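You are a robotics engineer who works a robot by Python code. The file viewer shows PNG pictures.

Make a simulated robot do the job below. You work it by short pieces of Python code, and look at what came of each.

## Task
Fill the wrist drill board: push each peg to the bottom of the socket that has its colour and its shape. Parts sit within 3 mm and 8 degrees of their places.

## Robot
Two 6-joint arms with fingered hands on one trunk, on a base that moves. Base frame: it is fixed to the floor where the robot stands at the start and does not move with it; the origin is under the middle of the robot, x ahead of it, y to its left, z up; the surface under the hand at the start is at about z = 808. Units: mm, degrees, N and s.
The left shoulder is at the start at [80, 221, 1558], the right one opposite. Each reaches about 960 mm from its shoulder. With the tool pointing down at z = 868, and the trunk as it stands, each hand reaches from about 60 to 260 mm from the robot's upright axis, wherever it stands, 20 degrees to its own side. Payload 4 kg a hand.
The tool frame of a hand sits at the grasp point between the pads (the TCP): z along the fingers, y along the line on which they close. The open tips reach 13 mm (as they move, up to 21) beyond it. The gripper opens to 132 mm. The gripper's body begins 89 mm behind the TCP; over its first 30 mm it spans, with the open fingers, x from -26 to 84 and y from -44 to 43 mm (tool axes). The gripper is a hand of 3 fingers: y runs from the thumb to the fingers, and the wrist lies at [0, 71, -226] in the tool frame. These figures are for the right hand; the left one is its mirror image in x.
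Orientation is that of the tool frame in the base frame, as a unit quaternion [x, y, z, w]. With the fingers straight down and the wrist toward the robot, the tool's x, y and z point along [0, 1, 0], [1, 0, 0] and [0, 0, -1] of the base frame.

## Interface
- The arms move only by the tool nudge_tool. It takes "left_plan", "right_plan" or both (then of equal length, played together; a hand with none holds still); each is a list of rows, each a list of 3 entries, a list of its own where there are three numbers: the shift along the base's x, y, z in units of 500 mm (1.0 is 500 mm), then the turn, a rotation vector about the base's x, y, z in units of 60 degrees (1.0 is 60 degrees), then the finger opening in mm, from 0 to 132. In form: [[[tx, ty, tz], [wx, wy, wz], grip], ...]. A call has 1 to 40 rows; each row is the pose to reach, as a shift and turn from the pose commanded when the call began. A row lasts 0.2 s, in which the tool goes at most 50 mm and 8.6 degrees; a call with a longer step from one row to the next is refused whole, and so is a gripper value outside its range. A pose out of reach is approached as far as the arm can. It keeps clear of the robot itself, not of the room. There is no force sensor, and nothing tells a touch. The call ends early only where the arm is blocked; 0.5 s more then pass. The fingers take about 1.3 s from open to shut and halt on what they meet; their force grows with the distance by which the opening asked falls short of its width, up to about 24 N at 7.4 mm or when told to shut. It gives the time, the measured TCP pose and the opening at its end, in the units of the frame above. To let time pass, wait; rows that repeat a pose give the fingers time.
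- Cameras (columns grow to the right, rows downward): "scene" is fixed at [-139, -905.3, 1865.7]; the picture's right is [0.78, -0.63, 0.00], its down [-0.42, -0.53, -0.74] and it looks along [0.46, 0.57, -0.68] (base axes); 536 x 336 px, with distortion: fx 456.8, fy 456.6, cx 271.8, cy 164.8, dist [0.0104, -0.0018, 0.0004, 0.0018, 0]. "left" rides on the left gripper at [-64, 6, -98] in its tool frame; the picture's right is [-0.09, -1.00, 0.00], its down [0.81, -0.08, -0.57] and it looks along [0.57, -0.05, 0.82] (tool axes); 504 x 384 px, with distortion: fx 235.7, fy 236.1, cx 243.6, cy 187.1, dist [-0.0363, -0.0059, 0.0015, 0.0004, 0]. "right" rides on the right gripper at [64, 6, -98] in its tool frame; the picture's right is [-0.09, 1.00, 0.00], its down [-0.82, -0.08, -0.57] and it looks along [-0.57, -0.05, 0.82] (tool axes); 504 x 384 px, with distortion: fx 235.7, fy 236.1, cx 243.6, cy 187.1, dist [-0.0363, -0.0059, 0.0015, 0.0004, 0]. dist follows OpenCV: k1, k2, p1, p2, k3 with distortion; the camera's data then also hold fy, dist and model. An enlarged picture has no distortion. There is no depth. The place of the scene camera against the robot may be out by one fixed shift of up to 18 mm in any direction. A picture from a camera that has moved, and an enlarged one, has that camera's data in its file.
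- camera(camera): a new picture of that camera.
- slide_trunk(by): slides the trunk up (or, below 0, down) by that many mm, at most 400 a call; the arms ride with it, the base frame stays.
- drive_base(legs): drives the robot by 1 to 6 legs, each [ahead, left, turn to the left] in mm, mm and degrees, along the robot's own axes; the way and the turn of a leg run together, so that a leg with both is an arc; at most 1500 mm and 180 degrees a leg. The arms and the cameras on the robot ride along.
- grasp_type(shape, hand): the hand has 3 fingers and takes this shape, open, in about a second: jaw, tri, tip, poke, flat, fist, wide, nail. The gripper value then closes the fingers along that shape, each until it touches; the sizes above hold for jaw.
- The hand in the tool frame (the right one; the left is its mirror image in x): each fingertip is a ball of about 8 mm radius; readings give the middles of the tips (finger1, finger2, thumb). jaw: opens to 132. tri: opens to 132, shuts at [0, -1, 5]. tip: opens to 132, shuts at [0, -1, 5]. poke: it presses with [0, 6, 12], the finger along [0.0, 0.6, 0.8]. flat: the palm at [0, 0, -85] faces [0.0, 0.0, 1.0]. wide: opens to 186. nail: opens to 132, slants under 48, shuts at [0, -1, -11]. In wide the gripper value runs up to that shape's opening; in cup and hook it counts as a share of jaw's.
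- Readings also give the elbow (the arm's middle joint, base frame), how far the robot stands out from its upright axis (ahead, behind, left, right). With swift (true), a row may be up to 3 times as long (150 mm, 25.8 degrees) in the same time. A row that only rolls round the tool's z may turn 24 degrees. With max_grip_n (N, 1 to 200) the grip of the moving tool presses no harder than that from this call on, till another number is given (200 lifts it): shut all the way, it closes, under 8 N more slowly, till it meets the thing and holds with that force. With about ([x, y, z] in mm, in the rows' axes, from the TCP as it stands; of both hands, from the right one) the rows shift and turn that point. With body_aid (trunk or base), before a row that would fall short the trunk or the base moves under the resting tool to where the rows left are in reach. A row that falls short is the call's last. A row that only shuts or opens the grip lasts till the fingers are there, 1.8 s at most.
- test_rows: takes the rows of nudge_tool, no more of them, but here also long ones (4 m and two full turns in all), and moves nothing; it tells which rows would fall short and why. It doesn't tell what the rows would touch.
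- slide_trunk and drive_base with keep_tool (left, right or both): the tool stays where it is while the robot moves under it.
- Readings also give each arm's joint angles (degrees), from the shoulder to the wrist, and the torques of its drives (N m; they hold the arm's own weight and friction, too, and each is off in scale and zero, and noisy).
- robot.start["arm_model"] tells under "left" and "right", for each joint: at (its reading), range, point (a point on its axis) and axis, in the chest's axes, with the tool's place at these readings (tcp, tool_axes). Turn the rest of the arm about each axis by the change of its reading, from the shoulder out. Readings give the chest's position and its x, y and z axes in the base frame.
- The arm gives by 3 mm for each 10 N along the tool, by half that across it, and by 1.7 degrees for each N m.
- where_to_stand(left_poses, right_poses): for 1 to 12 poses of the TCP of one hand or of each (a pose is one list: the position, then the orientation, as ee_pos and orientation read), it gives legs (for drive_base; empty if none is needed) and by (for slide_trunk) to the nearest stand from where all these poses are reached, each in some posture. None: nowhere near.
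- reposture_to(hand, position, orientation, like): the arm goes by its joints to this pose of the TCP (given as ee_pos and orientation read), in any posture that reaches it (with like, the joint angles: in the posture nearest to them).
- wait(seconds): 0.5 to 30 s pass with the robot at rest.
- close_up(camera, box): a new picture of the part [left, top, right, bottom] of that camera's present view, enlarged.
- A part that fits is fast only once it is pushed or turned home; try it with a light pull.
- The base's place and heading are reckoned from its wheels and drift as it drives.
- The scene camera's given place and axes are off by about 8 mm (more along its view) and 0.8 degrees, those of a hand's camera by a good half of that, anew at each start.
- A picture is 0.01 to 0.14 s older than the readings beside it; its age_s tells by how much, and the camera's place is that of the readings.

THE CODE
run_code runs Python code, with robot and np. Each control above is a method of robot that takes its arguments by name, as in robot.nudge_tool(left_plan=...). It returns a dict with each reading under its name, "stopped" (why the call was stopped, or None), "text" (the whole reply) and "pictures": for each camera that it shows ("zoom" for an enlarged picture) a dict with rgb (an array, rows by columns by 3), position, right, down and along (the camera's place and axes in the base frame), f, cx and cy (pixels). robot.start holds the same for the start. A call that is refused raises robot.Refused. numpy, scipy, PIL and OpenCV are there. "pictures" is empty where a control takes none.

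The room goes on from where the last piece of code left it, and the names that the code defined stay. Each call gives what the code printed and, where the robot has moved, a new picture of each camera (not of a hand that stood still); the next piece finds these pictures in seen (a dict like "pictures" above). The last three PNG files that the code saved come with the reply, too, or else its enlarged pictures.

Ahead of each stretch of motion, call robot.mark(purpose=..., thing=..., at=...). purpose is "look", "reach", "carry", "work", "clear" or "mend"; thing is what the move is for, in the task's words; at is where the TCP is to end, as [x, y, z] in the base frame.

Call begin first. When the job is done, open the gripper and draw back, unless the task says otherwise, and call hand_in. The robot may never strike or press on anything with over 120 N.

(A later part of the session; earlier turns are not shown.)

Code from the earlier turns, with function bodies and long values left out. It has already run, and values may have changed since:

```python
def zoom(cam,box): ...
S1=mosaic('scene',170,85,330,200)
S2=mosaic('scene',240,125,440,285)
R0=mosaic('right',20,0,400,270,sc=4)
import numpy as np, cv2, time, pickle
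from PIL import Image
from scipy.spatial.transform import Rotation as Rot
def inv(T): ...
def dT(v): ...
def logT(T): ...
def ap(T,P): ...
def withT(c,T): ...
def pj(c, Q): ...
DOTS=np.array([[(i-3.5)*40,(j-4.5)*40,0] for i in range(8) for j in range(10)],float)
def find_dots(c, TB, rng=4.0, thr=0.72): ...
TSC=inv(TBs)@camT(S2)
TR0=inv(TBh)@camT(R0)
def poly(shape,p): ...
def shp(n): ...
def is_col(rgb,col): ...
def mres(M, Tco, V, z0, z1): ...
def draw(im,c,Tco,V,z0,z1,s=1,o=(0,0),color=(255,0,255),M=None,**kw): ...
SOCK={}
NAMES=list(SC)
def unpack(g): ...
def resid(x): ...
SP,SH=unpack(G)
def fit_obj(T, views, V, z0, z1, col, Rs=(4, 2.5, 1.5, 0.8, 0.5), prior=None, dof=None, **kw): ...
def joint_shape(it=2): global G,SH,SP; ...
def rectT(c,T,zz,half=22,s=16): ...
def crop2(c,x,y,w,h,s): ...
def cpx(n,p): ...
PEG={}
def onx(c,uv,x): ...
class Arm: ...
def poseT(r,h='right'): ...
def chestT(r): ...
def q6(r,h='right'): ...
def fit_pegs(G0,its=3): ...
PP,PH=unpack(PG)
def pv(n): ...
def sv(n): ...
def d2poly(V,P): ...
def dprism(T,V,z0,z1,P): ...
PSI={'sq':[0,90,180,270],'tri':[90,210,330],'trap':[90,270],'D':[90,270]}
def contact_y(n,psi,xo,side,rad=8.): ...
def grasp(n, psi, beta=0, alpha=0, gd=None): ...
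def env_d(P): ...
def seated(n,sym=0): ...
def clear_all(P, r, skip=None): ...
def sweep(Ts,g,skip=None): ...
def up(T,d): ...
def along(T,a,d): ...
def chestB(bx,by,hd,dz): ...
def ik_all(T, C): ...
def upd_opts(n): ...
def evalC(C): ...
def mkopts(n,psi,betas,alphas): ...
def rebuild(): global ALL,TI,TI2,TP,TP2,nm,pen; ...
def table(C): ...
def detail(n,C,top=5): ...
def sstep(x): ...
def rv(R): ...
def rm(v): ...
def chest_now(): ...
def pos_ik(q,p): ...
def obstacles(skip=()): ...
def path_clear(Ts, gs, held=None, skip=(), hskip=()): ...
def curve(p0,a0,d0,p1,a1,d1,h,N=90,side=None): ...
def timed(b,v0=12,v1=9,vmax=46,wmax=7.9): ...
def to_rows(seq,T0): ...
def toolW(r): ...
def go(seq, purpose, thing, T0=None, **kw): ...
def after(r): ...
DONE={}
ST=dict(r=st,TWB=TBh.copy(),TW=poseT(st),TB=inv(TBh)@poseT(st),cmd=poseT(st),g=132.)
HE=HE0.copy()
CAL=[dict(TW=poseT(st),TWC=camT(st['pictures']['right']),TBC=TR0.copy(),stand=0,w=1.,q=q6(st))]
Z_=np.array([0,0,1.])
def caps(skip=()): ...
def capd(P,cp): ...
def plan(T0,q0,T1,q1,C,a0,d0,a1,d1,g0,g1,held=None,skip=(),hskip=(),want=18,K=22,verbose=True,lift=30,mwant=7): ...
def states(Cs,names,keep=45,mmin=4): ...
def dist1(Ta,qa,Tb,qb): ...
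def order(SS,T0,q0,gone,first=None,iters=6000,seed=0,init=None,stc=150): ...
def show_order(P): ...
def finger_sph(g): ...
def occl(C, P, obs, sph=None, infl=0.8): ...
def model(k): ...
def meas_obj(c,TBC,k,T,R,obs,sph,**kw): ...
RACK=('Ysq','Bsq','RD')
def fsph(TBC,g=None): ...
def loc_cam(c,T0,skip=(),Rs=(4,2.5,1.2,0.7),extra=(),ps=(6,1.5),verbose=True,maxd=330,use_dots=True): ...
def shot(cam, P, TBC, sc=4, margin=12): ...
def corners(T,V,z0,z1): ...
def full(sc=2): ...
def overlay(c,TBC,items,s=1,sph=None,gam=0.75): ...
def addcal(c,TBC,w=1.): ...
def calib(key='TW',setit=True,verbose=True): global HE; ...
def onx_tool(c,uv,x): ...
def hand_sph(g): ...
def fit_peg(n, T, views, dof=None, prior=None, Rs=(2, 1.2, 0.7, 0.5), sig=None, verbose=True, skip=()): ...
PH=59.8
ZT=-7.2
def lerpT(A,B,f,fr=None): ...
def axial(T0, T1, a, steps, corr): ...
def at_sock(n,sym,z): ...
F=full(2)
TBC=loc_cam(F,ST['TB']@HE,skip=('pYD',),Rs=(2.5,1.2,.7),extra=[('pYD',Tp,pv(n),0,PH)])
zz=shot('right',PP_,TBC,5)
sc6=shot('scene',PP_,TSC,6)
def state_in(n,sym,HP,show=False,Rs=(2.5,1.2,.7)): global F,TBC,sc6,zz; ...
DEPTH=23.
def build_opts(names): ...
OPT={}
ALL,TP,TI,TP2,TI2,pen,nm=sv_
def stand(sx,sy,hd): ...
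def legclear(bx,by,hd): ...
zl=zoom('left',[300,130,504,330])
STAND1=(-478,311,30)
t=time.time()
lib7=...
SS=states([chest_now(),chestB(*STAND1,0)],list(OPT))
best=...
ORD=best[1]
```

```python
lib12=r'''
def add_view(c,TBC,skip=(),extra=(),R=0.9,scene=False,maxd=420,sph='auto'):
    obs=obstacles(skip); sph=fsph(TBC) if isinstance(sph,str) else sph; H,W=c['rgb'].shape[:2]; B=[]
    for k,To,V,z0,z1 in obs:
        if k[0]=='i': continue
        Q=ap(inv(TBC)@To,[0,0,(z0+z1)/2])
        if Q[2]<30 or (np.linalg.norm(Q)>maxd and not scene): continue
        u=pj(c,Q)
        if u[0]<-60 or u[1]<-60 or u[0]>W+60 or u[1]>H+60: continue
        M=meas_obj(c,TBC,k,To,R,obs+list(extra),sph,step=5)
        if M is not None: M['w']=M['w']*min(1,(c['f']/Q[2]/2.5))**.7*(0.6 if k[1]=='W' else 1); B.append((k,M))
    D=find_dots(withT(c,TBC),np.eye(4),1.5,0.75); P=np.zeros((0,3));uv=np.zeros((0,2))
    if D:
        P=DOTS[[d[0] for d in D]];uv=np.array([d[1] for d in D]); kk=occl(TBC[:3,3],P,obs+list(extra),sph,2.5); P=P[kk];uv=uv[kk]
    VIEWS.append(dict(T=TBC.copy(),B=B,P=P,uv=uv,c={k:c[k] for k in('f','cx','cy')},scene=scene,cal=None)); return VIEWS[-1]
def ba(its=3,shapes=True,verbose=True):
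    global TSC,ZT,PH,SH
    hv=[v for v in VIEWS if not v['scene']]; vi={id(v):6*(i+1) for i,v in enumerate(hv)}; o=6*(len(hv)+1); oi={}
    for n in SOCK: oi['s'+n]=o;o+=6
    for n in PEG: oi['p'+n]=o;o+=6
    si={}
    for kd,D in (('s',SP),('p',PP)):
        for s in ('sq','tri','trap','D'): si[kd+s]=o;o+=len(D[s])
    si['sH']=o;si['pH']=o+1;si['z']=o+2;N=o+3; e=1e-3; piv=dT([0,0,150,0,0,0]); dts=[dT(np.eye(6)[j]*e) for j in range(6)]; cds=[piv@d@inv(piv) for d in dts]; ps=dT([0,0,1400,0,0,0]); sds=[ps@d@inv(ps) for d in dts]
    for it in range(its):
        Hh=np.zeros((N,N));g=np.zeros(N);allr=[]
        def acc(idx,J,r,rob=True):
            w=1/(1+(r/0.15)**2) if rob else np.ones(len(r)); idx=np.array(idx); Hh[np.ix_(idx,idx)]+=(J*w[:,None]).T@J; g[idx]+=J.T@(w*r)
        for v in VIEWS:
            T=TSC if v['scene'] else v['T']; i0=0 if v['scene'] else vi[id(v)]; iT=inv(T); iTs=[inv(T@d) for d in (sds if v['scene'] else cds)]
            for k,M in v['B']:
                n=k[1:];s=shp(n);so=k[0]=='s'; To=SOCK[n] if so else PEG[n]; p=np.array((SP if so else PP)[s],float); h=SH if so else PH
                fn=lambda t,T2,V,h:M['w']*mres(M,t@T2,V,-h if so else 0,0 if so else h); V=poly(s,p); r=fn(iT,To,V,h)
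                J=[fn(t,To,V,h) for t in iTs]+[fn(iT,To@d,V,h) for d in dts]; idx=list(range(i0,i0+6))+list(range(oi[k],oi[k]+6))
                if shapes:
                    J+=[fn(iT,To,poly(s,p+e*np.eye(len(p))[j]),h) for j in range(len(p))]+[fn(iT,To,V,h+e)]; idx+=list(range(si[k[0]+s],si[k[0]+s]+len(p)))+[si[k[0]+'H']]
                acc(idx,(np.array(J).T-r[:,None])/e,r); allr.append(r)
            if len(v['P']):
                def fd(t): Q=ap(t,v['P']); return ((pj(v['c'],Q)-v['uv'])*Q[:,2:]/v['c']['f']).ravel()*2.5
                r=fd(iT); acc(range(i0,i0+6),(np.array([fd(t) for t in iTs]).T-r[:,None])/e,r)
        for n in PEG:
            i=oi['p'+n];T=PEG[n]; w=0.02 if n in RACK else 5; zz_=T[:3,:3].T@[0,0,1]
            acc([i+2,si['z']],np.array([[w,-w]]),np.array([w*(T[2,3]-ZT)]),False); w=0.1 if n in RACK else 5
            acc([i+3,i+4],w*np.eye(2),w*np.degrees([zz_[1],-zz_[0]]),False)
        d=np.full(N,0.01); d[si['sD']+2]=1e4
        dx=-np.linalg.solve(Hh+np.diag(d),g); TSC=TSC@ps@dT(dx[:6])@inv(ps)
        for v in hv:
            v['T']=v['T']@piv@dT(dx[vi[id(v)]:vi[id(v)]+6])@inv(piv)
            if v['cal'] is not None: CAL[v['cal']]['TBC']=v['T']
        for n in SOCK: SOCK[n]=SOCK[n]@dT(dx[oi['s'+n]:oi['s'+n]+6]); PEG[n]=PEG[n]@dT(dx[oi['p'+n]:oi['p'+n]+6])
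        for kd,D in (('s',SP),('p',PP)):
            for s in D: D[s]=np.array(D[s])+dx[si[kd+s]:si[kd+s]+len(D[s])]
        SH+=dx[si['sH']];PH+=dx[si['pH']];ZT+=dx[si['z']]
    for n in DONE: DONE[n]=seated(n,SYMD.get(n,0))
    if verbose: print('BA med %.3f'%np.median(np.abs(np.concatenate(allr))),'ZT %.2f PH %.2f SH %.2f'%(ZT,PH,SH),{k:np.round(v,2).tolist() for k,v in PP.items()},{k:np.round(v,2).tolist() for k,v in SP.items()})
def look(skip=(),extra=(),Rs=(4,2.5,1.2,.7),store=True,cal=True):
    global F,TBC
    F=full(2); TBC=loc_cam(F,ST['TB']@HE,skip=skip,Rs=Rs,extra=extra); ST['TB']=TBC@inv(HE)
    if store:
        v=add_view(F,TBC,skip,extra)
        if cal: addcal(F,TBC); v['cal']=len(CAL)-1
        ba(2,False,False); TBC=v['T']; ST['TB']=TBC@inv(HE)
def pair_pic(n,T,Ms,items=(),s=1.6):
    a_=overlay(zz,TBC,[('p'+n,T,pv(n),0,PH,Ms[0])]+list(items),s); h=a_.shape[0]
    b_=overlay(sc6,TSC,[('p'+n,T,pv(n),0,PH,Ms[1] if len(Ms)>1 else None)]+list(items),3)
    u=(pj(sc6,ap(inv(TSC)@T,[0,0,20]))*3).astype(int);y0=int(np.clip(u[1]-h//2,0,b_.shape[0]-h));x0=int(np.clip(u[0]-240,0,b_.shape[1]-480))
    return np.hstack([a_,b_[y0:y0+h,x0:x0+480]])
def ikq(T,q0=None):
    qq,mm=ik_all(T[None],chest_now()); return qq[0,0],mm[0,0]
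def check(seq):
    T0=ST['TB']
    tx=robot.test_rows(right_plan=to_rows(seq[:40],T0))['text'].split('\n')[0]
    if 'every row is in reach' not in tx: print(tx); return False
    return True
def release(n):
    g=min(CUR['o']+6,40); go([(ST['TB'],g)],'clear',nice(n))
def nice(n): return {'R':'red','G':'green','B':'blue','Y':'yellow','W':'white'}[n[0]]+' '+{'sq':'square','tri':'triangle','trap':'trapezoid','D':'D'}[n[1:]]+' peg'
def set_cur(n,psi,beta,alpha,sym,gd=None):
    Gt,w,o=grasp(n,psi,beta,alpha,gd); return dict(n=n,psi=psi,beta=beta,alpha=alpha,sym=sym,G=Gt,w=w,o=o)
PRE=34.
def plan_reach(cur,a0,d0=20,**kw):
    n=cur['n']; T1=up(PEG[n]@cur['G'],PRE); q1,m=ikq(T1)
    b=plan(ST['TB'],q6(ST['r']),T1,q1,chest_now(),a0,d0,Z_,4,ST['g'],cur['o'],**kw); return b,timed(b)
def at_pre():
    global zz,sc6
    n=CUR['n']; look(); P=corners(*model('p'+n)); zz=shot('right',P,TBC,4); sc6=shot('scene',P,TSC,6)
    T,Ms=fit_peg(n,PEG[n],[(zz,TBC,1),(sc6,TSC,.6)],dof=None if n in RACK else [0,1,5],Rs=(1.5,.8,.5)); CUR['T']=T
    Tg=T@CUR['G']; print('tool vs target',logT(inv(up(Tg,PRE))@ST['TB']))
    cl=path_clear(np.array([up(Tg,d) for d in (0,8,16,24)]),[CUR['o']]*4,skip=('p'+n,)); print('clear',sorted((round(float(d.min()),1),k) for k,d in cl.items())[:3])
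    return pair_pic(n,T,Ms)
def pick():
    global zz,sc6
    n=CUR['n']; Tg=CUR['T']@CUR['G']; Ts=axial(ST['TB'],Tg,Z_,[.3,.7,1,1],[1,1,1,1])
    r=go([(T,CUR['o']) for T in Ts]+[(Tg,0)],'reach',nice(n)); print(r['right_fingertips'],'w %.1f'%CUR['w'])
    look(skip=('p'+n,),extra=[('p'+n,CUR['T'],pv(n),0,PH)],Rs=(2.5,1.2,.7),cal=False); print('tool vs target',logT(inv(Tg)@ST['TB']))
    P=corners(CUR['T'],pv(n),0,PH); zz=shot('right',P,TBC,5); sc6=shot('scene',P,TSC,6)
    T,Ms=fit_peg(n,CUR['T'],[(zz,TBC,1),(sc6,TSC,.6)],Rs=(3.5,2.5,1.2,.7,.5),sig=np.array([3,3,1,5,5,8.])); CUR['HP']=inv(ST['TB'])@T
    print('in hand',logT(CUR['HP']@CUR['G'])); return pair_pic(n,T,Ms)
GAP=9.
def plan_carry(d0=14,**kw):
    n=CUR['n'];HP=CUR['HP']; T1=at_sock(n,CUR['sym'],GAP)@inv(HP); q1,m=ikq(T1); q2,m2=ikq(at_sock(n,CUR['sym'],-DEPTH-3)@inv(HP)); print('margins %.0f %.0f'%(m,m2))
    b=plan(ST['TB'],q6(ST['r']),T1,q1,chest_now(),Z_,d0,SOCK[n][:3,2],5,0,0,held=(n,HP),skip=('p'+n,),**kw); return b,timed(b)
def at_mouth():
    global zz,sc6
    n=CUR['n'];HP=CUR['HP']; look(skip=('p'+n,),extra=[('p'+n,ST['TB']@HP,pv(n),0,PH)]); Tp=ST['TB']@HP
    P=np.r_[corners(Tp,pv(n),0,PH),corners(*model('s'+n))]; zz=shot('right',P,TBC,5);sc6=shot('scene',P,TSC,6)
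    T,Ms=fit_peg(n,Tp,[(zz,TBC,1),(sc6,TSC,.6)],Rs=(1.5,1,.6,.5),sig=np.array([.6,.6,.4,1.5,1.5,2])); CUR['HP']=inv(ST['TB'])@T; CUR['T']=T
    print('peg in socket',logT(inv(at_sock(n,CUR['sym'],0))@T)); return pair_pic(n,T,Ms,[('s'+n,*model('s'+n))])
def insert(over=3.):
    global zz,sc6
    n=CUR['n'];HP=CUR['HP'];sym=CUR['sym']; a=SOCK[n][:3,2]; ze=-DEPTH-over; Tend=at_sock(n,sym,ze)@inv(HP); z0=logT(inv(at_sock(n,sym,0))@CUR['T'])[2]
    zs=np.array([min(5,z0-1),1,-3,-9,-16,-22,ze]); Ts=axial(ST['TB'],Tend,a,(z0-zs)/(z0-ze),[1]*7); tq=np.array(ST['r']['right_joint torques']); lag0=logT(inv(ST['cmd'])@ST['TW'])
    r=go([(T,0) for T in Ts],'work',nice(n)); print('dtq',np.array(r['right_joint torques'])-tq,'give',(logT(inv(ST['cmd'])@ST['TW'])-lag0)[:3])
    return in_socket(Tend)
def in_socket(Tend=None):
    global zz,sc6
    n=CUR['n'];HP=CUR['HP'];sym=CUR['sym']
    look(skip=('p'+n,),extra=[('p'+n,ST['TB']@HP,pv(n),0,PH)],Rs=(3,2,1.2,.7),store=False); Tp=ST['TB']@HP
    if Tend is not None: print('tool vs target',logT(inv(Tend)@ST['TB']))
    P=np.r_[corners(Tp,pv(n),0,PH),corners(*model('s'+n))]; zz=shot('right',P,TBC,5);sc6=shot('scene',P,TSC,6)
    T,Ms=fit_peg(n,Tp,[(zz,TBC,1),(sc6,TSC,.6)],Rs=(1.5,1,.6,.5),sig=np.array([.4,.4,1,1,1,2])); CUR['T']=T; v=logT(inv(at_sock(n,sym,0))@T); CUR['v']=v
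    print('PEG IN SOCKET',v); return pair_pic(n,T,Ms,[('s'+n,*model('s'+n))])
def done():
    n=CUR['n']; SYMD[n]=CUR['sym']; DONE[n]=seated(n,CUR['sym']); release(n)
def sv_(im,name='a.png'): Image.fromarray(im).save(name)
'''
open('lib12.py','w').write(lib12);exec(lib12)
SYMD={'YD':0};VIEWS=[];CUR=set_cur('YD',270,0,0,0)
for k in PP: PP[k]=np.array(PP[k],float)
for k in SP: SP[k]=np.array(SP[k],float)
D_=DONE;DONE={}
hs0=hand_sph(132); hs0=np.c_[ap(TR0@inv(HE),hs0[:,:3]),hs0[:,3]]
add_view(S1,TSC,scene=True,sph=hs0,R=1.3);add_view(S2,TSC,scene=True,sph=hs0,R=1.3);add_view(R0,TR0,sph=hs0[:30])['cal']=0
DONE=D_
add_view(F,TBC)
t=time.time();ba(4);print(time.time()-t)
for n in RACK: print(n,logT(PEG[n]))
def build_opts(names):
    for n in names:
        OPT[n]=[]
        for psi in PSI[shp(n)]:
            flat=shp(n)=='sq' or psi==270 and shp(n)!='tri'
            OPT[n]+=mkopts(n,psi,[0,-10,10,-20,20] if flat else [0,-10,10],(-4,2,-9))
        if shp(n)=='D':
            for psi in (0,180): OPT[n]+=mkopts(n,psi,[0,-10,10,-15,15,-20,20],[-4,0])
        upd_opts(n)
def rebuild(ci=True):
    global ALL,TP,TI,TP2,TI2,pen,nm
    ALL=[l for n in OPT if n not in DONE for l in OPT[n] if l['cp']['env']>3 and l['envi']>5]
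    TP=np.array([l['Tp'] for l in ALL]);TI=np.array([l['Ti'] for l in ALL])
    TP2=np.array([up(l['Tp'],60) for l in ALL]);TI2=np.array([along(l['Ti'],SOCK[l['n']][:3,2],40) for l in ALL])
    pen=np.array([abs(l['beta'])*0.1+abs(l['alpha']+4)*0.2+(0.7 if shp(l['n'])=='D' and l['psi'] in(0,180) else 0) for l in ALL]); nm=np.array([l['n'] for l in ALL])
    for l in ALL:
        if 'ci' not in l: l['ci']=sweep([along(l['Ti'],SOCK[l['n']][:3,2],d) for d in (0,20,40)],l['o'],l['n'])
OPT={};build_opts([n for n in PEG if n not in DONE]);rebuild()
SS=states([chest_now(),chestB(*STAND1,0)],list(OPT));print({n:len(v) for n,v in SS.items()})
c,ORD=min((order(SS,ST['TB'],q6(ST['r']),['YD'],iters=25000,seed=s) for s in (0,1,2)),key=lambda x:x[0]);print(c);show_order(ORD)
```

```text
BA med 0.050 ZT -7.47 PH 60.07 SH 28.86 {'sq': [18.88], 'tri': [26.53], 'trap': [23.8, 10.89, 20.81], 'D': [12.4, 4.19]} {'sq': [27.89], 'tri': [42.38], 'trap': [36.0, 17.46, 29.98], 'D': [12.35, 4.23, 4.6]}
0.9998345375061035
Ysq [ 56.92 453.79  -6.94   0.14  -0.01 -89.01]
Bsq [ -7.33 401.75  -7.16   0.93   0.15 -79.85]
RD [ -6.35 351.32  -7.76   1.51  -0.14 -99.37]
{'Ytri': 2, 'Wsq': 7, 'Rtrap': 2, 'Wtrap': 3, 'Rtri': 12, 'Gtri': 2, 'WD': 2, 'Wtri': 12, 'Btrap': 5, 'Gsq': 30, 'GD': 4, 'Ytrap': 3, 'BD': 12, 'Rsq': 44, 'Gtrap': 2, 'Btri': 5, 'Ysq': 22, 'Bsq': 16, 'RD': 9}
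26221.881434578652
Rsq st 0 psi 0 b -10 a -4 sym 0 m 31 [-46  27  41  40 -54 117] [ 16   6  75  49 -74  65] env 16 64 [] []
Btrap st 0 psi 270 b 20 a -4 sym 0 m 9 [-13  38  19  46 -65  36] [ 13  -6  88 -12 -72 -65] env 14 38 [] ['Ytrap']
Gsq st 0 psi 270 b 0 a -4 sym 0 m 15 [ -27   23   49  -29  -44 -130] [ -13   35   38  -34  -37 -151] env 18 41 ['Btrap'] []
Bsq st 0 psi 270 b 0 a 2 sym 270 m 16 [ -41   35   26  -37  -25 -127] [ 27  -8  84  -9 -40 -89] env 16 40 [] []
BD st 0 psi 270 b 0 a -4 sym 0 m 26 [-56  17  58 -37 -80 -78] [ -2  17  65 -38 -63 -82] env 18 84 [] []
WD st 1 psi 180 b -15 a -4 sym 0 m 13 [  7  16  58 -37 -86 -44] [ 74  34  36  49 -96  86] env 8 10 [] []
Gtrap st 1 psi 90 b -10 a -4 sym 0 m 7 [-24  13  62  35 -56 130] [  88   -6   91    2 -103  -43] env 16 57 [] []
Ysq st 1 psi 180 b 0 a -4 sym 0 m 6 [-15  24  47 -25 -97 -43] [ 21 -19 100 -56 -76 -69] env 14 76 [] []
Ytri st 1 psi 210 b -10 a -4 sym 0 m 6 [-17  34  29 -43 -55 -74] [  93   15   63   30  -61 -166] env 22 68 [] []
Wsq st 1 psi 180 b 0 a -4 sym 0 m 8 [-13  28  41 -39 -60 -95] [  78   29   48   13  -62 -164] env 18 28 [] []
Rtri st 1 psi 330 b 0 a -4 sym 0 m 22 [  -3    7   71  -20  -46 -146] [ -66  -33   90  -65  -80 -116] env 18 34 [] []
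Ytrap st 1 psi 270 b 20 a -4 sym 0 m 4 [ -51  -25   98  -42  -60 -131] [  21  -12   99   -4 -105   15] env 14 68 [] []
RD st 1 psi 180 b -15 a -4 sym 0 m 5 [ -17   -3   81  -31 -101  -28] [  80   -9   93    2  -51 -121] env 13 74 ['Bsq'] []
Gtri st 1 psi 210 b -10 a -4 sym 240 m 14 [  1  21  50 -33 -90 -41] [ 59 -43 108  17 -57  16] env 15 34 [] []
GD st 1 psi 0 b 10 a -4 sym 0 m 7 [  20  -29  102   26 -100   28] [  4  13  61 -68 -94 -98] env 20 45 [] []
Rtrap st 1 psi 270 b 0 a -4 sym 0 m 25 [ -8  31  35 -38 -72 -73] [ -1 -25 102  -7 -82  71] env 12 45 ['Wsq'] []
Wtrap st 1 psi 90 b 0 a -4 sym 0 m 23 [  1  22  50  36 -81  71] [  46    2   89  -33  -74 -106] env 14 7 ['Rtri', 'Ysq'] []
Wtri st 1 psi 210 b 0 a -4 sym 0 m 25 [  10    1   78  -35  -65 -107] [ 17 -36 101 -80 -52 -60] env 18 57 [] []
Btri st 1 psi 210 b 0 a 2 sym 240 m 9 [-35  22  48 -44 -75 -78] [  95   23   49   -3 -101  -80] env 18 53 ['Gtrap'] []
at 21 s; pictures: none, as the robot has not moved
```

```python
def opts_for(n,psi,betas,alphas,sym=0,C=None):
    C=chest_now() if C is None else C
    for be in betas:
        for al in alphas:
            Gt,w,o=grasp(n,psi,be,al); Tp=PEG[n]@Gt; Ti=seated(n,sym)@Gt; a=SOCK[n][:3,2]
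            q,m=ik_all(np.array([Tp,up(Tp,40),Ti,along(Ti,a,35)]),C)
            cl=path_clear(np.array([up(Tp,d) for d in (0,15,30)]),[o]*3,skip=('p'+n,)); ci=path_clear(np.array([along(Ti,a,d) for d in (0,20,40)]),[o]*3,skip=('p'+n,))
            f=lambda cl:min((round(float(d.min())),k) for k,d in cl.items())
            print(n,psi,be,al,m[:,0].round(),q[0,0].round(),q[2,0].round(),q[3,0].round(),f(cl),f(ci))
opts_for('Ytrap',270,(-10,-6,-3,0),(-4,-7))
print(q6(ST['r']))
```

```text
Ytrap 270 -10 -4 [ 18.  14. -30. -30.] [-33.   3.  75.  24. -48. 154.] [-29.  50.   1. -19. -85.  50.] [-31.  61.   0. -18. -95.  49.] (14, 'env') (14, 'sYtrap')
Ytrap 270 -10 -7 [ 16.  13. -30. -30.] [-33.   5.  73.  23. -50. 156.] [-30.  39.  25. -21. -95.  46.] [-32.  55.   1. -20. -88.  51.] (13, 'env') (12, 'sYtrap')
Ytrap 270 -6 -4 [ 14.  11. -30. -30.] [-35.   2.  76.  19. -46. 158.] [-28.  37.  25. -17. -93.  44.] [-30.  57.   0. -16. -88.  47.] (14, 'env') (14, 'sYtrap')
Ytrap 270 -6 -7 [ 12.  10. -30.   8.] [-36.   4.  75.  17. -49. 160.] [-29.  57.   0. -19. -86.  46.] [-31.  44.  18. -18. -91.  46.] (13, 'env') (12, 'sYtrap')
Ytrap 270 -3 -4 [ 11.   9. -30.  12.] [-37.   2.  77.  14. -45. 161.] [-27.  29.  27. -16. -84.  43.] [-29.  43.  22. -15. -94.  42.] (14, 'env') (14, 'sYtrap')
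Ytrap 270 -3 -7 [ 10.   8. -30.  19.] [-37.   4.  76.  13. -48. 162.] [-28.  40.  21. -17. -88.  42.] [-30.  38.  31. -17. -96.  41.] (13, 'env') (12, 'sYtrap')
Ytrap 270 0 -4 [  8.   6. -30.  18.] [-39.   1.  78.   9. -44. 164.] [-26.  31.  30. -14. -87.  39.] [-28.  38.  32. -14. -97.  38.] (14, 'env') (14, 'sYtrap')
Ytrap 270 0 -7 [ 7.  5.  5. 18.] [-39.   3.  76.   8. -47. 165.] [-27.  44.  15. -16. -84.  40.] [-29.  35.  38. -15. -97.  38.] (13, 'env') (12, 'sYtrap')
[ 50.5  15.1  44.6  80.5 -49.5 130.9]
at 21 s; pictures: none, as the robot has not moved
```

```python
Cn=chest_now();C0=up(Cn,-30)
opts_for('Ytrap',270,(-10,-6,-3),(-4,-7),C=C0)
OPT['Ytrap']+=mkopts('Ytrap',270,[-5],[-4,-6]);upd_opts('Ytrap');rebuild()
SS=states([C0,chestB(*STAND1,0)],list(OPT))
c,ORD=min((order(SS,ST['TB'],q6(ST['r']),['YD'],iters=25000,seed=s) for s in (0,1,2)),key=lambda x:x[0]);print(c);show_order(ORD)
```

```text
Ytrap 270 -10 -4 [ 15.  12. -30.   5.] [-33.   2.  82.  23. -53. 157.] [-29.  36.  24. -19. -93.  47.] [-31.  48.  15. -18. -96.  48.] (14, 'env') (14, 'sYtrap')
Ytrap 270 -10 -7 [ 13.  11. -30.  15.] [-33.   4.  80.  21. -55. 159.] [-30.  43.  20. -21. -94.  47.] [ -32.   42.   27.  -20. -100.   46.] (13, 'env') (12, 'sYtrap')
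Ytrap 270 -6 -4 [ 12.   9. -30.  12.] [-35.   1.  83.  17. -51. 160.] [-28.  35.  30. -17. -95.  43.] [ -30.   40.   32.  -17. -103.   42.] (14, 'env') (14, 'sYtrap')
Ytrap 270 -6 -7 [10.  8.  2. 12.] [-36.   3.  81.  16. -54. 162.] [-29.  47.  12. -19. -88.  45.] [ -31.   36.   38.  -18. -103.   42.] (13, 'env') (12, 'sYtrap')
Ytrap 270 -3 -4 [ 9.  8.  8. 11.] [-37.   0.  84.  13. -50. 163.] [-27.  45.  18. -16. -91.  41.] [ -29.   37.   39.  -15. -104.   39.] (14, 'env') (14, 'sYtrap')
Ytrap 270 -3 -7 [ 8.  7. 20. 11.] [-37.   2.  82.  12. -53. 164.] [-28.  39.  30. -18. -94.  40.] [ -30.   34.   44.  -17. -104.   39.] (13, 'env') (12, 'sYtrap')
25972.320344933672
Ytrap st 0 psi 270 b 0 a -4 sym 0 m 5 [-39   0  84   9 -49 165] [-26  39  30 -14 -96  37] env 14 68 [] []
Bsq st 0 psi 270 b 0 a -4 sym 270 m 21 [ -40   35   34  -22  -36 -143] [  31   -8   88    4  -45 -102] env 14 38 [] []
BD st 0 psi 270 b 0 a -4 sym 0 m 22 [-56  15  66 -36 -84 -82] [ -2  16  72 -37 -68 -85] env 18 84 [] []
Btrap st 0 psi 90 b -10 a -4 sym 0 m 29 [-25  31  39 -39 -60 -81] [ 29 -12  87  72 -67  59] env 17 38 ['YD'] []
RD st 0 psi 0 b 0 a -4 sym 0 m 20 [-29  34  35  39 -54 101] [ 24  35  37  54 -88  51] env 14 76 ['Bsq'] []
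Rtri st 1 psi 90 b 0 a -4 sym 0 m 20 [  6  17  57  35 -86  69] [-33 -31  98 -13 -83  90] env 14 24 [] []
Rsq st 1 psi 90 b 0 a -4 sym 0 m 11 [-30  -1  81  32 -96  63] [ 77 -20 103   4 -93 -33] env 18 57 [] []
Gtri st 1 psi 210 b -10 a -4 sym 240 m 14 [  1  21  50 -33 -90 -41] [ 59 -43 108  17 -57  16] env 15 34 [] []
GD st 1 psi 0 b 10 a -4 sym 0 m 7 [  20  -29  102   26 -100   28] [  4  13  61 -68 -94 -98] env 20 45 [] []
Wsq st 1 psi 180 b 0 a -4 sym 0 m 8 [-13  28  41 -39 -60 -95] [  78   29   48   13  -62 -164] env 18 28 [] []
Rtrap st 1 psi 270 b 0 a -4 sym 0 m 25 [ -8  31  35 -38 -72 -73] [ -1 -25 102  -7 -82  71] env 12 45 ['Wsq'] []
Gtrap st 1 psi 90 b -10 a -4 sym 0 m 7 [-24  13  62  35 -56 130] [  88   -6   91    2 -103  -43] env 16 57 [] []
Ysq st 1 psi 180 b 0 a -4 sym 0 m 6 [-15  24  47 -25 -97 -43] [ 21 -19 100 -56 -76 -69] env 14 76 [] []
Btri st 1 psi 210 b 0 a 2 sym 240 m 9 [-35  22  48 -44 -75 -78] [  95   23   49   -3 -101  -80] env 18 53 ['Gtrap'] []
WD st 1 psi 180 b -15 a -4 sym 0 m 13 [  7  16  58 -37 -86 -44] [ 74  34  36  49 -96  86] env 8 10 [] []
Gsq st 1 psi 0 b 0 a -4 sym 0 m 23 [ 23 -14  93  36 -68 102] [ 40   0  92  22 -87  85] env 14 11 [] []
Wtrap st 1 psi 90 b 0 a -4 sym 0 m 23 [  1  22  50  36 -81  71] [  46    2   89  -33  -74 -106] env 14 7 ['Rtri', 'Ysq'] []
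Wtri st 1 psi 210 b 0 a -4 sym 0 m 25 [  10    1   78  -35  -65 -107] [ 17 -36 101 -80 -52 -60] env 18 57 [] []
Ytri st 1 psi 210 b -10 a -4 sym 0 m 6 [-17  34  29 -43 -55 -74] [  93   15   63   30  -61 -166] env 22 68 [] []
at 21 s; pictures: none, as the robot has not moved
```

```python
opts_for('Ytrap',270,(-4,),(-5,),C=up(chest_now(),-42))
release('YD'); a0=SOCK['YD'][:3,2]
CUR=set_cur('Ytrap',270,-4,-5,0)
T1=up(PEG['Ytrap']@CUR['G'],PRE+42);q1,m=ikq(T1)
b=plan(ST['TB'],q6(ST['r']),T1,q1,chest_now(),a0,20,Z_,0,ST['g'],CUR['o']);seq=timed(b);print(len(seq),check(seq))
for i in range(0,len(b['Ts']),10): print(b['Ts'][i,:3,3],b['q'][i])
```

```text
Ytrap 270 -4 -5 [ 9.  7. 18.  8.] [-37.   1.  85.  14. -53. 163.] [-28.  40.  29. -17. -97.  40.] [ -30.   35.   43.  -17. -107.   39.] (13, 'env') (13, 'sYtrap')
t 22.5 lag(tool) [-0.86  2.19 -1.45 -0.19  0.2   0.11] open 31.1 q [ 50.4  15.1  44.2  80.8 -49.3 130.6] chest z 1557.7
plan L 554 (direct 508) rot 97 (direct 97) margin 8 minJ6 49 reach 0.0 low [(7.3, 'iYD', 12), (38.4, 'sYD', 12), (50.0, 'sBsq', 12)] ends [(3.1, 'iYD'), (7.9, 'sYD'), (30.8, 'env')] q1 [-36.3   -0.16  92.6   12.78 -59.29 164.43]
16 True
[-128.59 -175.33   53.11] [ 50.4   15.1   44.21  80.8  -49.3  130.6 ]
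[-143.37 -183.05   77.42] [ 52.79  11.76  53.82  75.57 -53.47 136.08]
[-149.98 -140.85  104.02] [ 49.64   4.42  70.04  68.69 -58.36 139.43]
[-152.04  -79.73  110.44] [ 42.53  -1.57  80.76  62.66 -60.04 140.02]
[-153.55  -14.74  112.64] [ 32.77  -6.38  88.85  56.33 -59.73 140.99]
[-155.34   50.91  113.99] [ 20.72  -9.68  94.7   49.21 -58.17 143.45]
[-157.56  116.55  115.21] [  6.98 -11.04  98.26  41.02 -56.38 147.81]
[-160.19  182.15  116.43] [ -7.42 -10.15  99.41  31.95 -55.55 153.54]
[-163.22  247.85  117.75] [-21.35  -6.92  98.02  22.75 -56.41 159.34]
[-166.71  313.77  119.27] [-33.98  -1.49  93.81  14.32 -58.73 163.78]
at 23 s; pictures: scene, right
```

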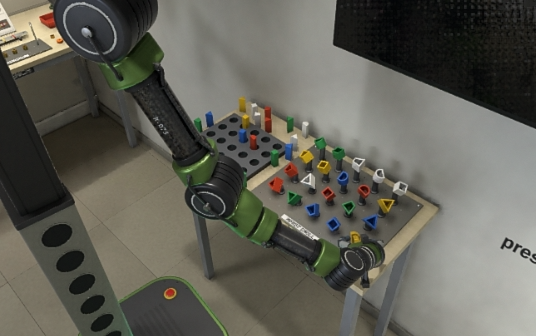

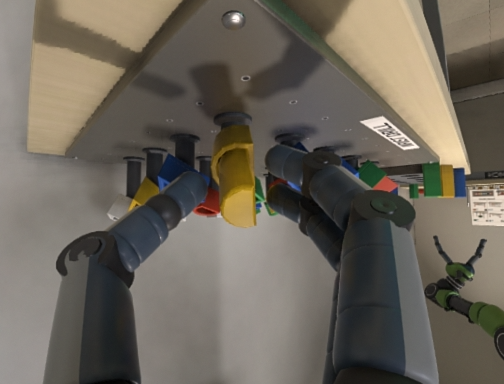

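```python
b=plan(ST['TB'],q6(ST['r']),T1,q1,chest_now(),a0,27,Z_,0,ST['g'],CUR['o']);seq=timed(b)
if check(seq):
    go(seq,'reach',nice('Ytrap'))
    robot.mark(purpose='reach',thing=nice('Ytrap'),at=[float(x) for x in ST['TW'][:3,3]-[0,0,42]])
    r=robot.slide_trunk(by=-42); ST['cmd']=up(ST['cmd'],-42); after(r)
    sv_(at_pre())
```

```text
plan L 563 (direct 508) rot 97 (direct 97) margin 8 minJ6 49 reach 0.0 low [(11.0, 'iYD', 12), (43.7, 'sYD', 12), (50.0, 'sBsq', 12)] ends [(3.8, 'iYD'), (7.9, 'sYD'), (30.8, 'env')] q1 [-36.3   -0.16  92.6   12.78 -59.29 164.43]
t 27.0 lag(tool) [-1.07  0.72  0.62  0.17  0.14 -0.04] open 30.2 q [-36.   -0.3  92.6  13.2 -58.9 163.9] chest z 1558.4
t 28.3 lag(tool) [-0.8   3.23  0.81  0.02  0.08 -0.04] open 30.2 q [-35.9  -0.3  92.5  13.2 -59.  163.8] chest z 1517.4
loc: dots 0 objs 4 n 77 med 0.04 in 0.99 d(tool) [ 0.55  0.46 -1.02 -0.   -0.15  0.16]
peg Ytrap n [54, 37] med 0.04 moved [ 0.04 -0.02  0.   -0.   -0.   -0.61] sd [0.06 0.05 0.29]
tool vs target [ 2.03  2.8   0.84  0.13 -0.07 -0.82]
clear [(13.4, 'env'), (35.3, 'pGD'), (50.0, 'pBD')]
at 28 s; pictures: scene, right, left, a.png
```

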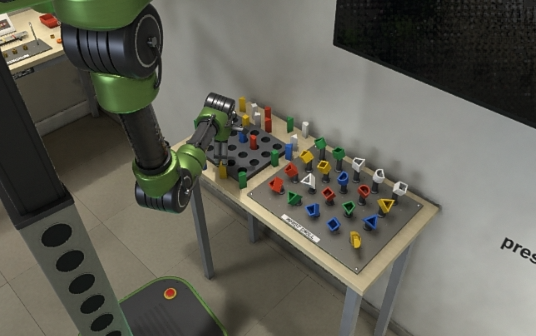

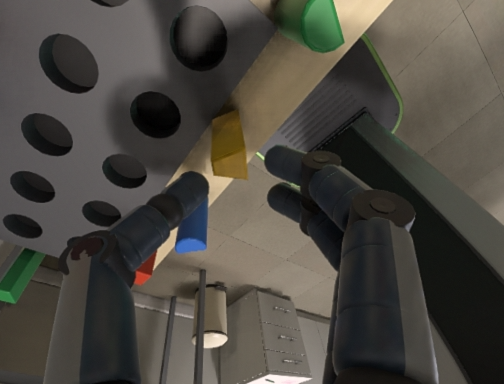

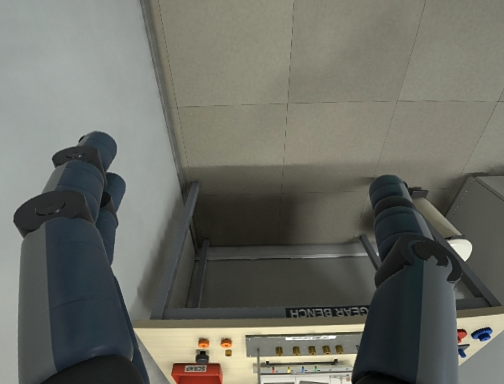

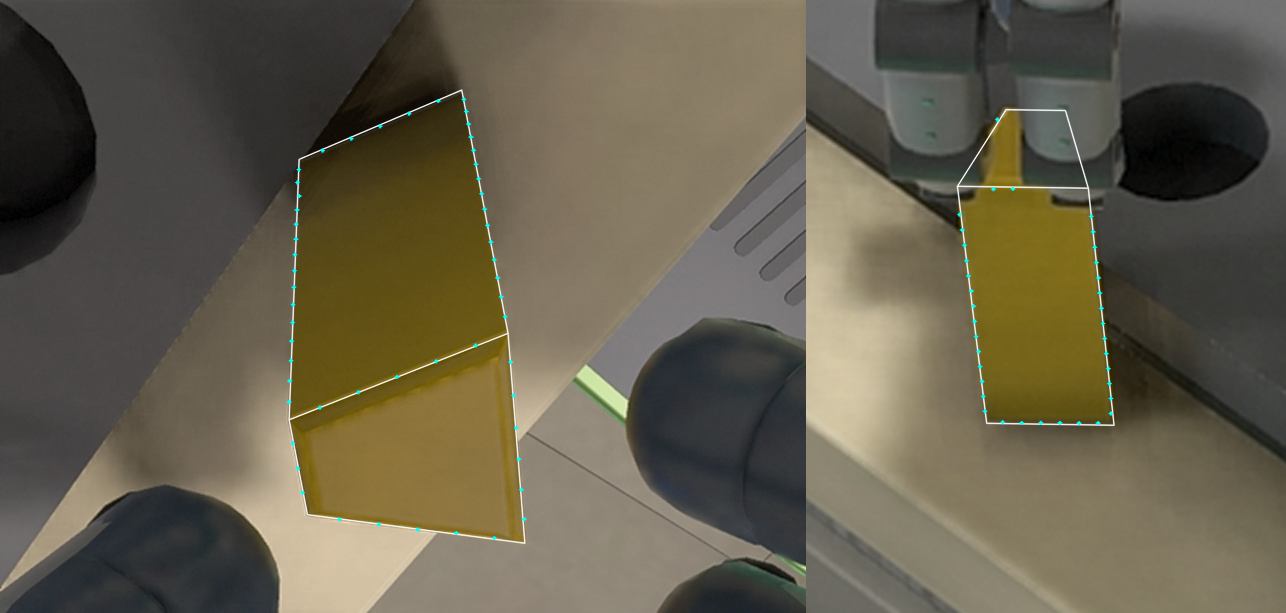

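```python
sv_(pick())
b,seq=plan_carry();print(len(seq),check(seq))
```

```text
t 30.7 lag(tool) [-1.19  2.9   0.54 -0.33 -0.09 -0.09] open 18.1 q [-36.6   1.   85.5  13.1 -53.7 163.8] chest z 1517.3
[[12.2, 15.4, 4.5], [-12.0, 15.9, 4.9], [0.8, -15.4, 3.4]] w 20.8
loc: dots 0 objs 3 n 49 med 0.03 in 1.00 d(tool) [ 0.36  0.61  0.52 -0.2  -0.03 -0.04]
tool vs target [-0.59 -0.06  1.46 -0.53 -0.12 -0.19]
peg Ytrap n [50, 20] med 0.03 moved [ 0.66 -0.16  1.16  1.37 -0.02  1.96] sd [0.09 0.04 0.14 0.1  0.15 0.29]
in hand [ 1.16  0.85 -2.59  1.76  0.33 -1.84]
margins 10 19
plan L 268 (direct 246) rot 132 (direct 132) margin 8 minJ6 54 reach 0.0 low [(4.1, 'henv', 12), (19.7, 'hsYtrap', 88), (22.7, 'hpGsq', 63)] ends [(-0.7, 'henv'), (9.0, 'hsYtrap'), (14.1, 'env')] q1 [ -29.48   33.6    45.73  -17.11 -105.25   40.28]
19 True
at 31 s; pictures: scene, right, a.png
```

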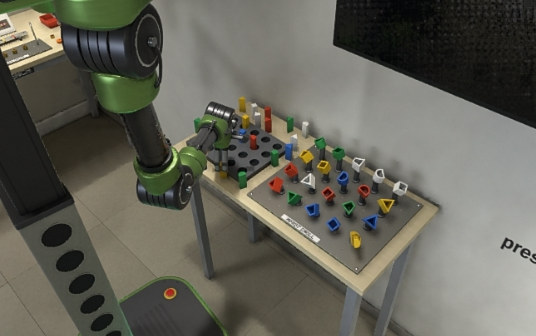

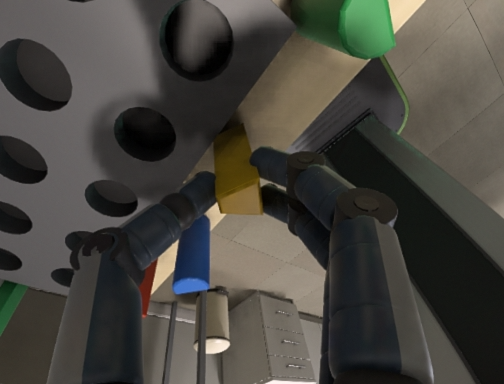

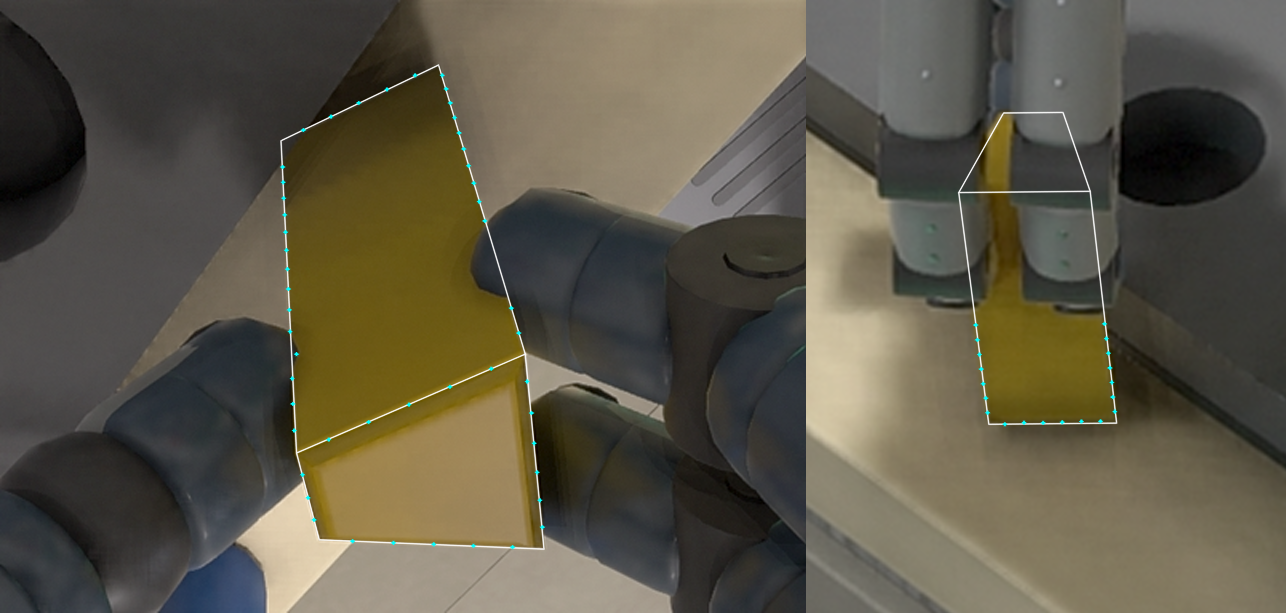

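```python
b,seq=plan_carry(d0=27)
if check(seq):
    go(seq,'carry',nice(CUR['n'])); sv_(at_mouth())
```

```text
margins 10 19
plan L 273 (direct 246) rot 132 (direct 132) margin 7 minJ6 54 reach 0.0 low [(13.6, 'henv', 12), (19.9, 'hsYtrap', 88), (23.0, 'hpGsq', 62)] ends [(-0.6, 'henv'), (9.0, 'hsYtrap'), (14.1, 'env')] q1 [ -29.48   33.6    45.73  -17.11 -105.25   40.28]
t 35.2 lag(tool) [-1.76 -3.72  0.28  0.16  0.05 -0.13] open 18.2 q [ -29.3   33.8   45.4  -16.7 -105.5   40.3] chest z 1517.5
loc: dots 11 objs 9 n 115 med 0.13 in 0.71 d(tool) [ 0.06  1.04 -0.16 -0.24 -0.02  0.09]
peg Ytrap n [51, 57] med 0.05 moved [-0.22 -0.12 -0.41 -0.54 -0.26  0.51] sd [0.08 0.04 0.08 0.11 0.18 0.25]
peg in socket [-0.03 -0.58  9.03 -0.02 -0.38  0.34]
at 35 s; pictures: scene, right, a.png
```

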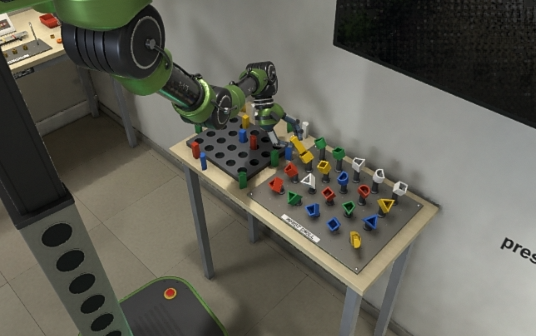

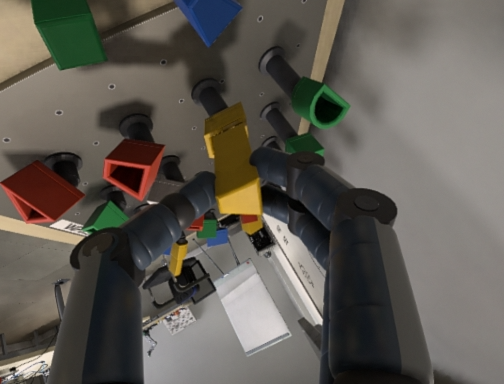

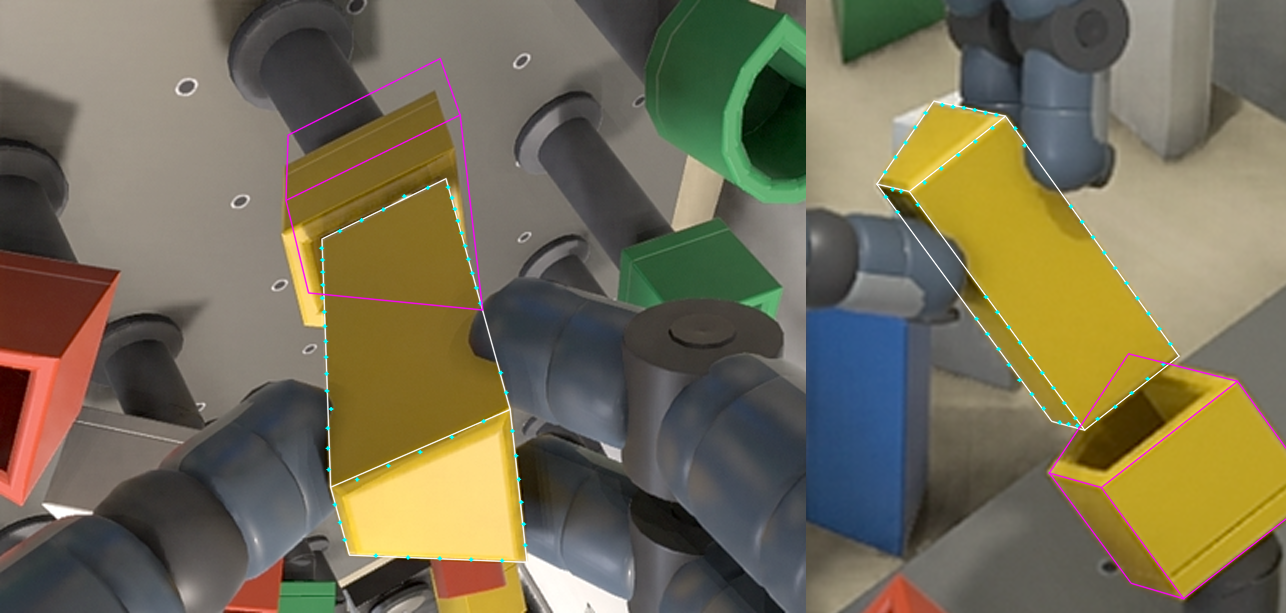

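```python
LAY={}
for i,n in enumerate(NAMES):
    r_,c_=divmod(i,5); LAY[n]=np.array([[108,32.9,-41.9,-116.5][r_],155-80*c_,[85.5,72.4,58.4,42.8][r_]-[2.9,.7,0,.7,2.9][c_]])
print({n:(SOCK[n][:3,3]-LAY[n]).round(1).tolist() for n in NAMES})
n=CUR['n']; held=[('p'+n,CUR['T'],pv(n),0,PH)]
for m in ('GD','Ytrap','Rtrap','Rtri'):
    T=SOCK[m]; d=T[:3,3]-TSC[:3,3]; d/=np.linalg.norm(d); SOCK[m]=along(T,d,(LAY[m]-T[:3,3])@d)
lib12=lib12.replace("        d=np.full(N,0.01)","        for n in SOCK: acc(range(oi['s'+n],oi['s'+n]+3),0.12*SOCK[n][:3,:3],0.12*(SOCK[n][:3,3]-LAY[n]),False)\n        d=np.full(N,0.01)")
open('lib12.py','w').write(lib12);exec(lib12)
for R in (2.,1.2,.8):
    k=VIEWS.pop()['cal']; TBC=loc_cam(F,TBC,skip=('p'+n,),extra=held,Rs=(R,R)); v=add_view(F,TBC,('p'+n,),held,R=R); v['cal']=k; ba(3,False); TBC=v['T']
ST['TB']=TBC@inv(HE)
print({n:(SOCK[n][:3,3]-LAY[n]).round(1).tolist() for n in NAMES})
Tp=ST['TB']@CUR['HP']
T,Ms=fit_peg(n,Tp,[(zz,TBC,1),(sc6,TSC,.6)],Rs=(1.5,1,.6,.5),sig=np.array([.6,.6,.4,1.5,1.5,2])); CUR['HP']=inv(ST['TB'])@T; CUR['T']=T
print('peg in socket',logT(inv(at_sock(n,CUR['sym'],0))@T)); sv_(pair_pic(n,T,Ms,[o for o in obstacles() if o[0] in('sYtrap','sGD','sRtrap')]))
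sv_(overlay(F,TBC,[o for o in obstacles(('p'+n,)) if np.linalg.norm(o[1][:3,3]-TBC[:3,3])<260],1.2),'b.png')
```

```text
{'GD': [1.8, 1.7, -0.3], 'Gsq': [-0.2, 0.1, -0.1], 'Wtrap': [-0.0, 1.0, -0.0], 'WD': [2.0, -2.1, -0.4], 'Wsq': [0.2, 0.2, -0.1], 'Ytrap': [2.9, 2.3, -4.1], 'Ysq': [-0.1, 0.0, -0.1], 'BD': [-0.6, 3.0, 0.1], 'RD': [-2.8, 0.5, -0.9], 'Ytri': [0.6, 0.1, -0.1], 'Rtrap': [1.7, 1.3, -2.4], 'Wtri': [0.1, 0.1, -0.1], 'Rsq': [-0.6, 0.0, -0.1], 'Gtrap': [0.8, -0.4, 0.1], 'Btri': [1.2, 0.0, -0.0], 'Rtri': [4.1, 1.7, -2.0], 'Gtri': [0.5, 0.2, 0.2], 'Btrap': [-0.7, -0.7, -0.3], 'Bsq': [0.4, -0.1, 0.2], 'YD': [0.0, 2.3, 0.8]}
loc: dots 12 objs 10 n 176 med 0.12 in 0.74 d(tool) [-0.1   0.1  -0.1   0.04  0.05 -0.02]
BA med 0.053 ZT -7.49 PH 60.07 SH 28.86 {'sq': [18.88], 'tri': [26.53], 'trap': [23.8, 10.89, 20.81], 'D': [12.4, 4.19]} {'sq': [27.89], 'tri': [42.38], 'trap': [36.0, 17.46, 29.98], 'D': [12.35, 4.23, 4.6]}
loc: dots 12 objs 10 n 175 med 0.08 in 0.89 d(tool) [-0.02 -0.01  0.01 -0.    0.01 -0.01]
BA med 0.053 ZT -7.49 PH 60.07 SH 28.86 {'sq': [18.88], 'tri': [26.53], 'trap': [23.8, 10.89, 20.81], 'D': [12.4, 4.19]} {'sq': [27.89], 'tri': [42.38], 'trap': [36.0, 17.46, 29.98], 'D': [12.35, 4.23, 4.6]}
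loc: dots 12 objs 10 n 173 med 0.07 in 0.90 d(tool) [-0.01  0.    0.   -0.    0.01 -0.01]
BA med 0.053 ZT -7.50 PH 60.07 SH 28.86 {'sq': [18.88], 'tri': [26.53], 'trap': [23.8, 10.89, 20.81], 'D': [12.4, 4.19]} {'sq': [27.89], 'tri': [42.38], 'trap': [36.0, 17.46, 29.98], 'D': [12.35, 4.23, 4.6]}
{'GD': [0.5, 0.8, 0.9], 'Gsq': [-0.1, 0.1, -0.1], 'Wtrap': [-0.0, 1.0, -0.0], 'WD': [2.0, -2.1, -0.3], 'Wsq': [0.2, 0.2, -0.1], 'Ytrap': [-0.4, -0.4, -0.2], 'Ysq': [-0.0, 0.0, -0.1], 'BD': [-0.6, 3.0, 0.1], 'RD': [-2.8, 0.5, -0.8], 'Ytri': [0.6, 0.1, -0.1], 'Rtrap': [0.3, 0.1, -0.6], 'Wtri': [0.1, 0.1, -0.1], 'Rsq': [-0.6, 0.1, -0.0], 'Gtrap': [0.8, -0.4, 0.1], 'Btri': [1.2, 0.0, -0.1], 'Rtri': [2.1, -0.2, 0.7], 'Gtri': [0.5, 0.1, 0.2], 'Btrap': [-0.7, -0.7, -0.3], 'Bsq': [0.4, -0.1, 0.2], 'YD': [0.0, 2.3, 0.8]}
peg Ytrap n [51, 57] med 0.05 moved [-0.03  0.   -0.04 -0.   -0.02 -0.02] sd [0.08 0.04 0.08 0.11 0.19 0.25]
peg in socket [ 4.76 -2.35  6.23 -0.08 -0.18  0.36]
at 35 s; pictures: a.png, b.png
```

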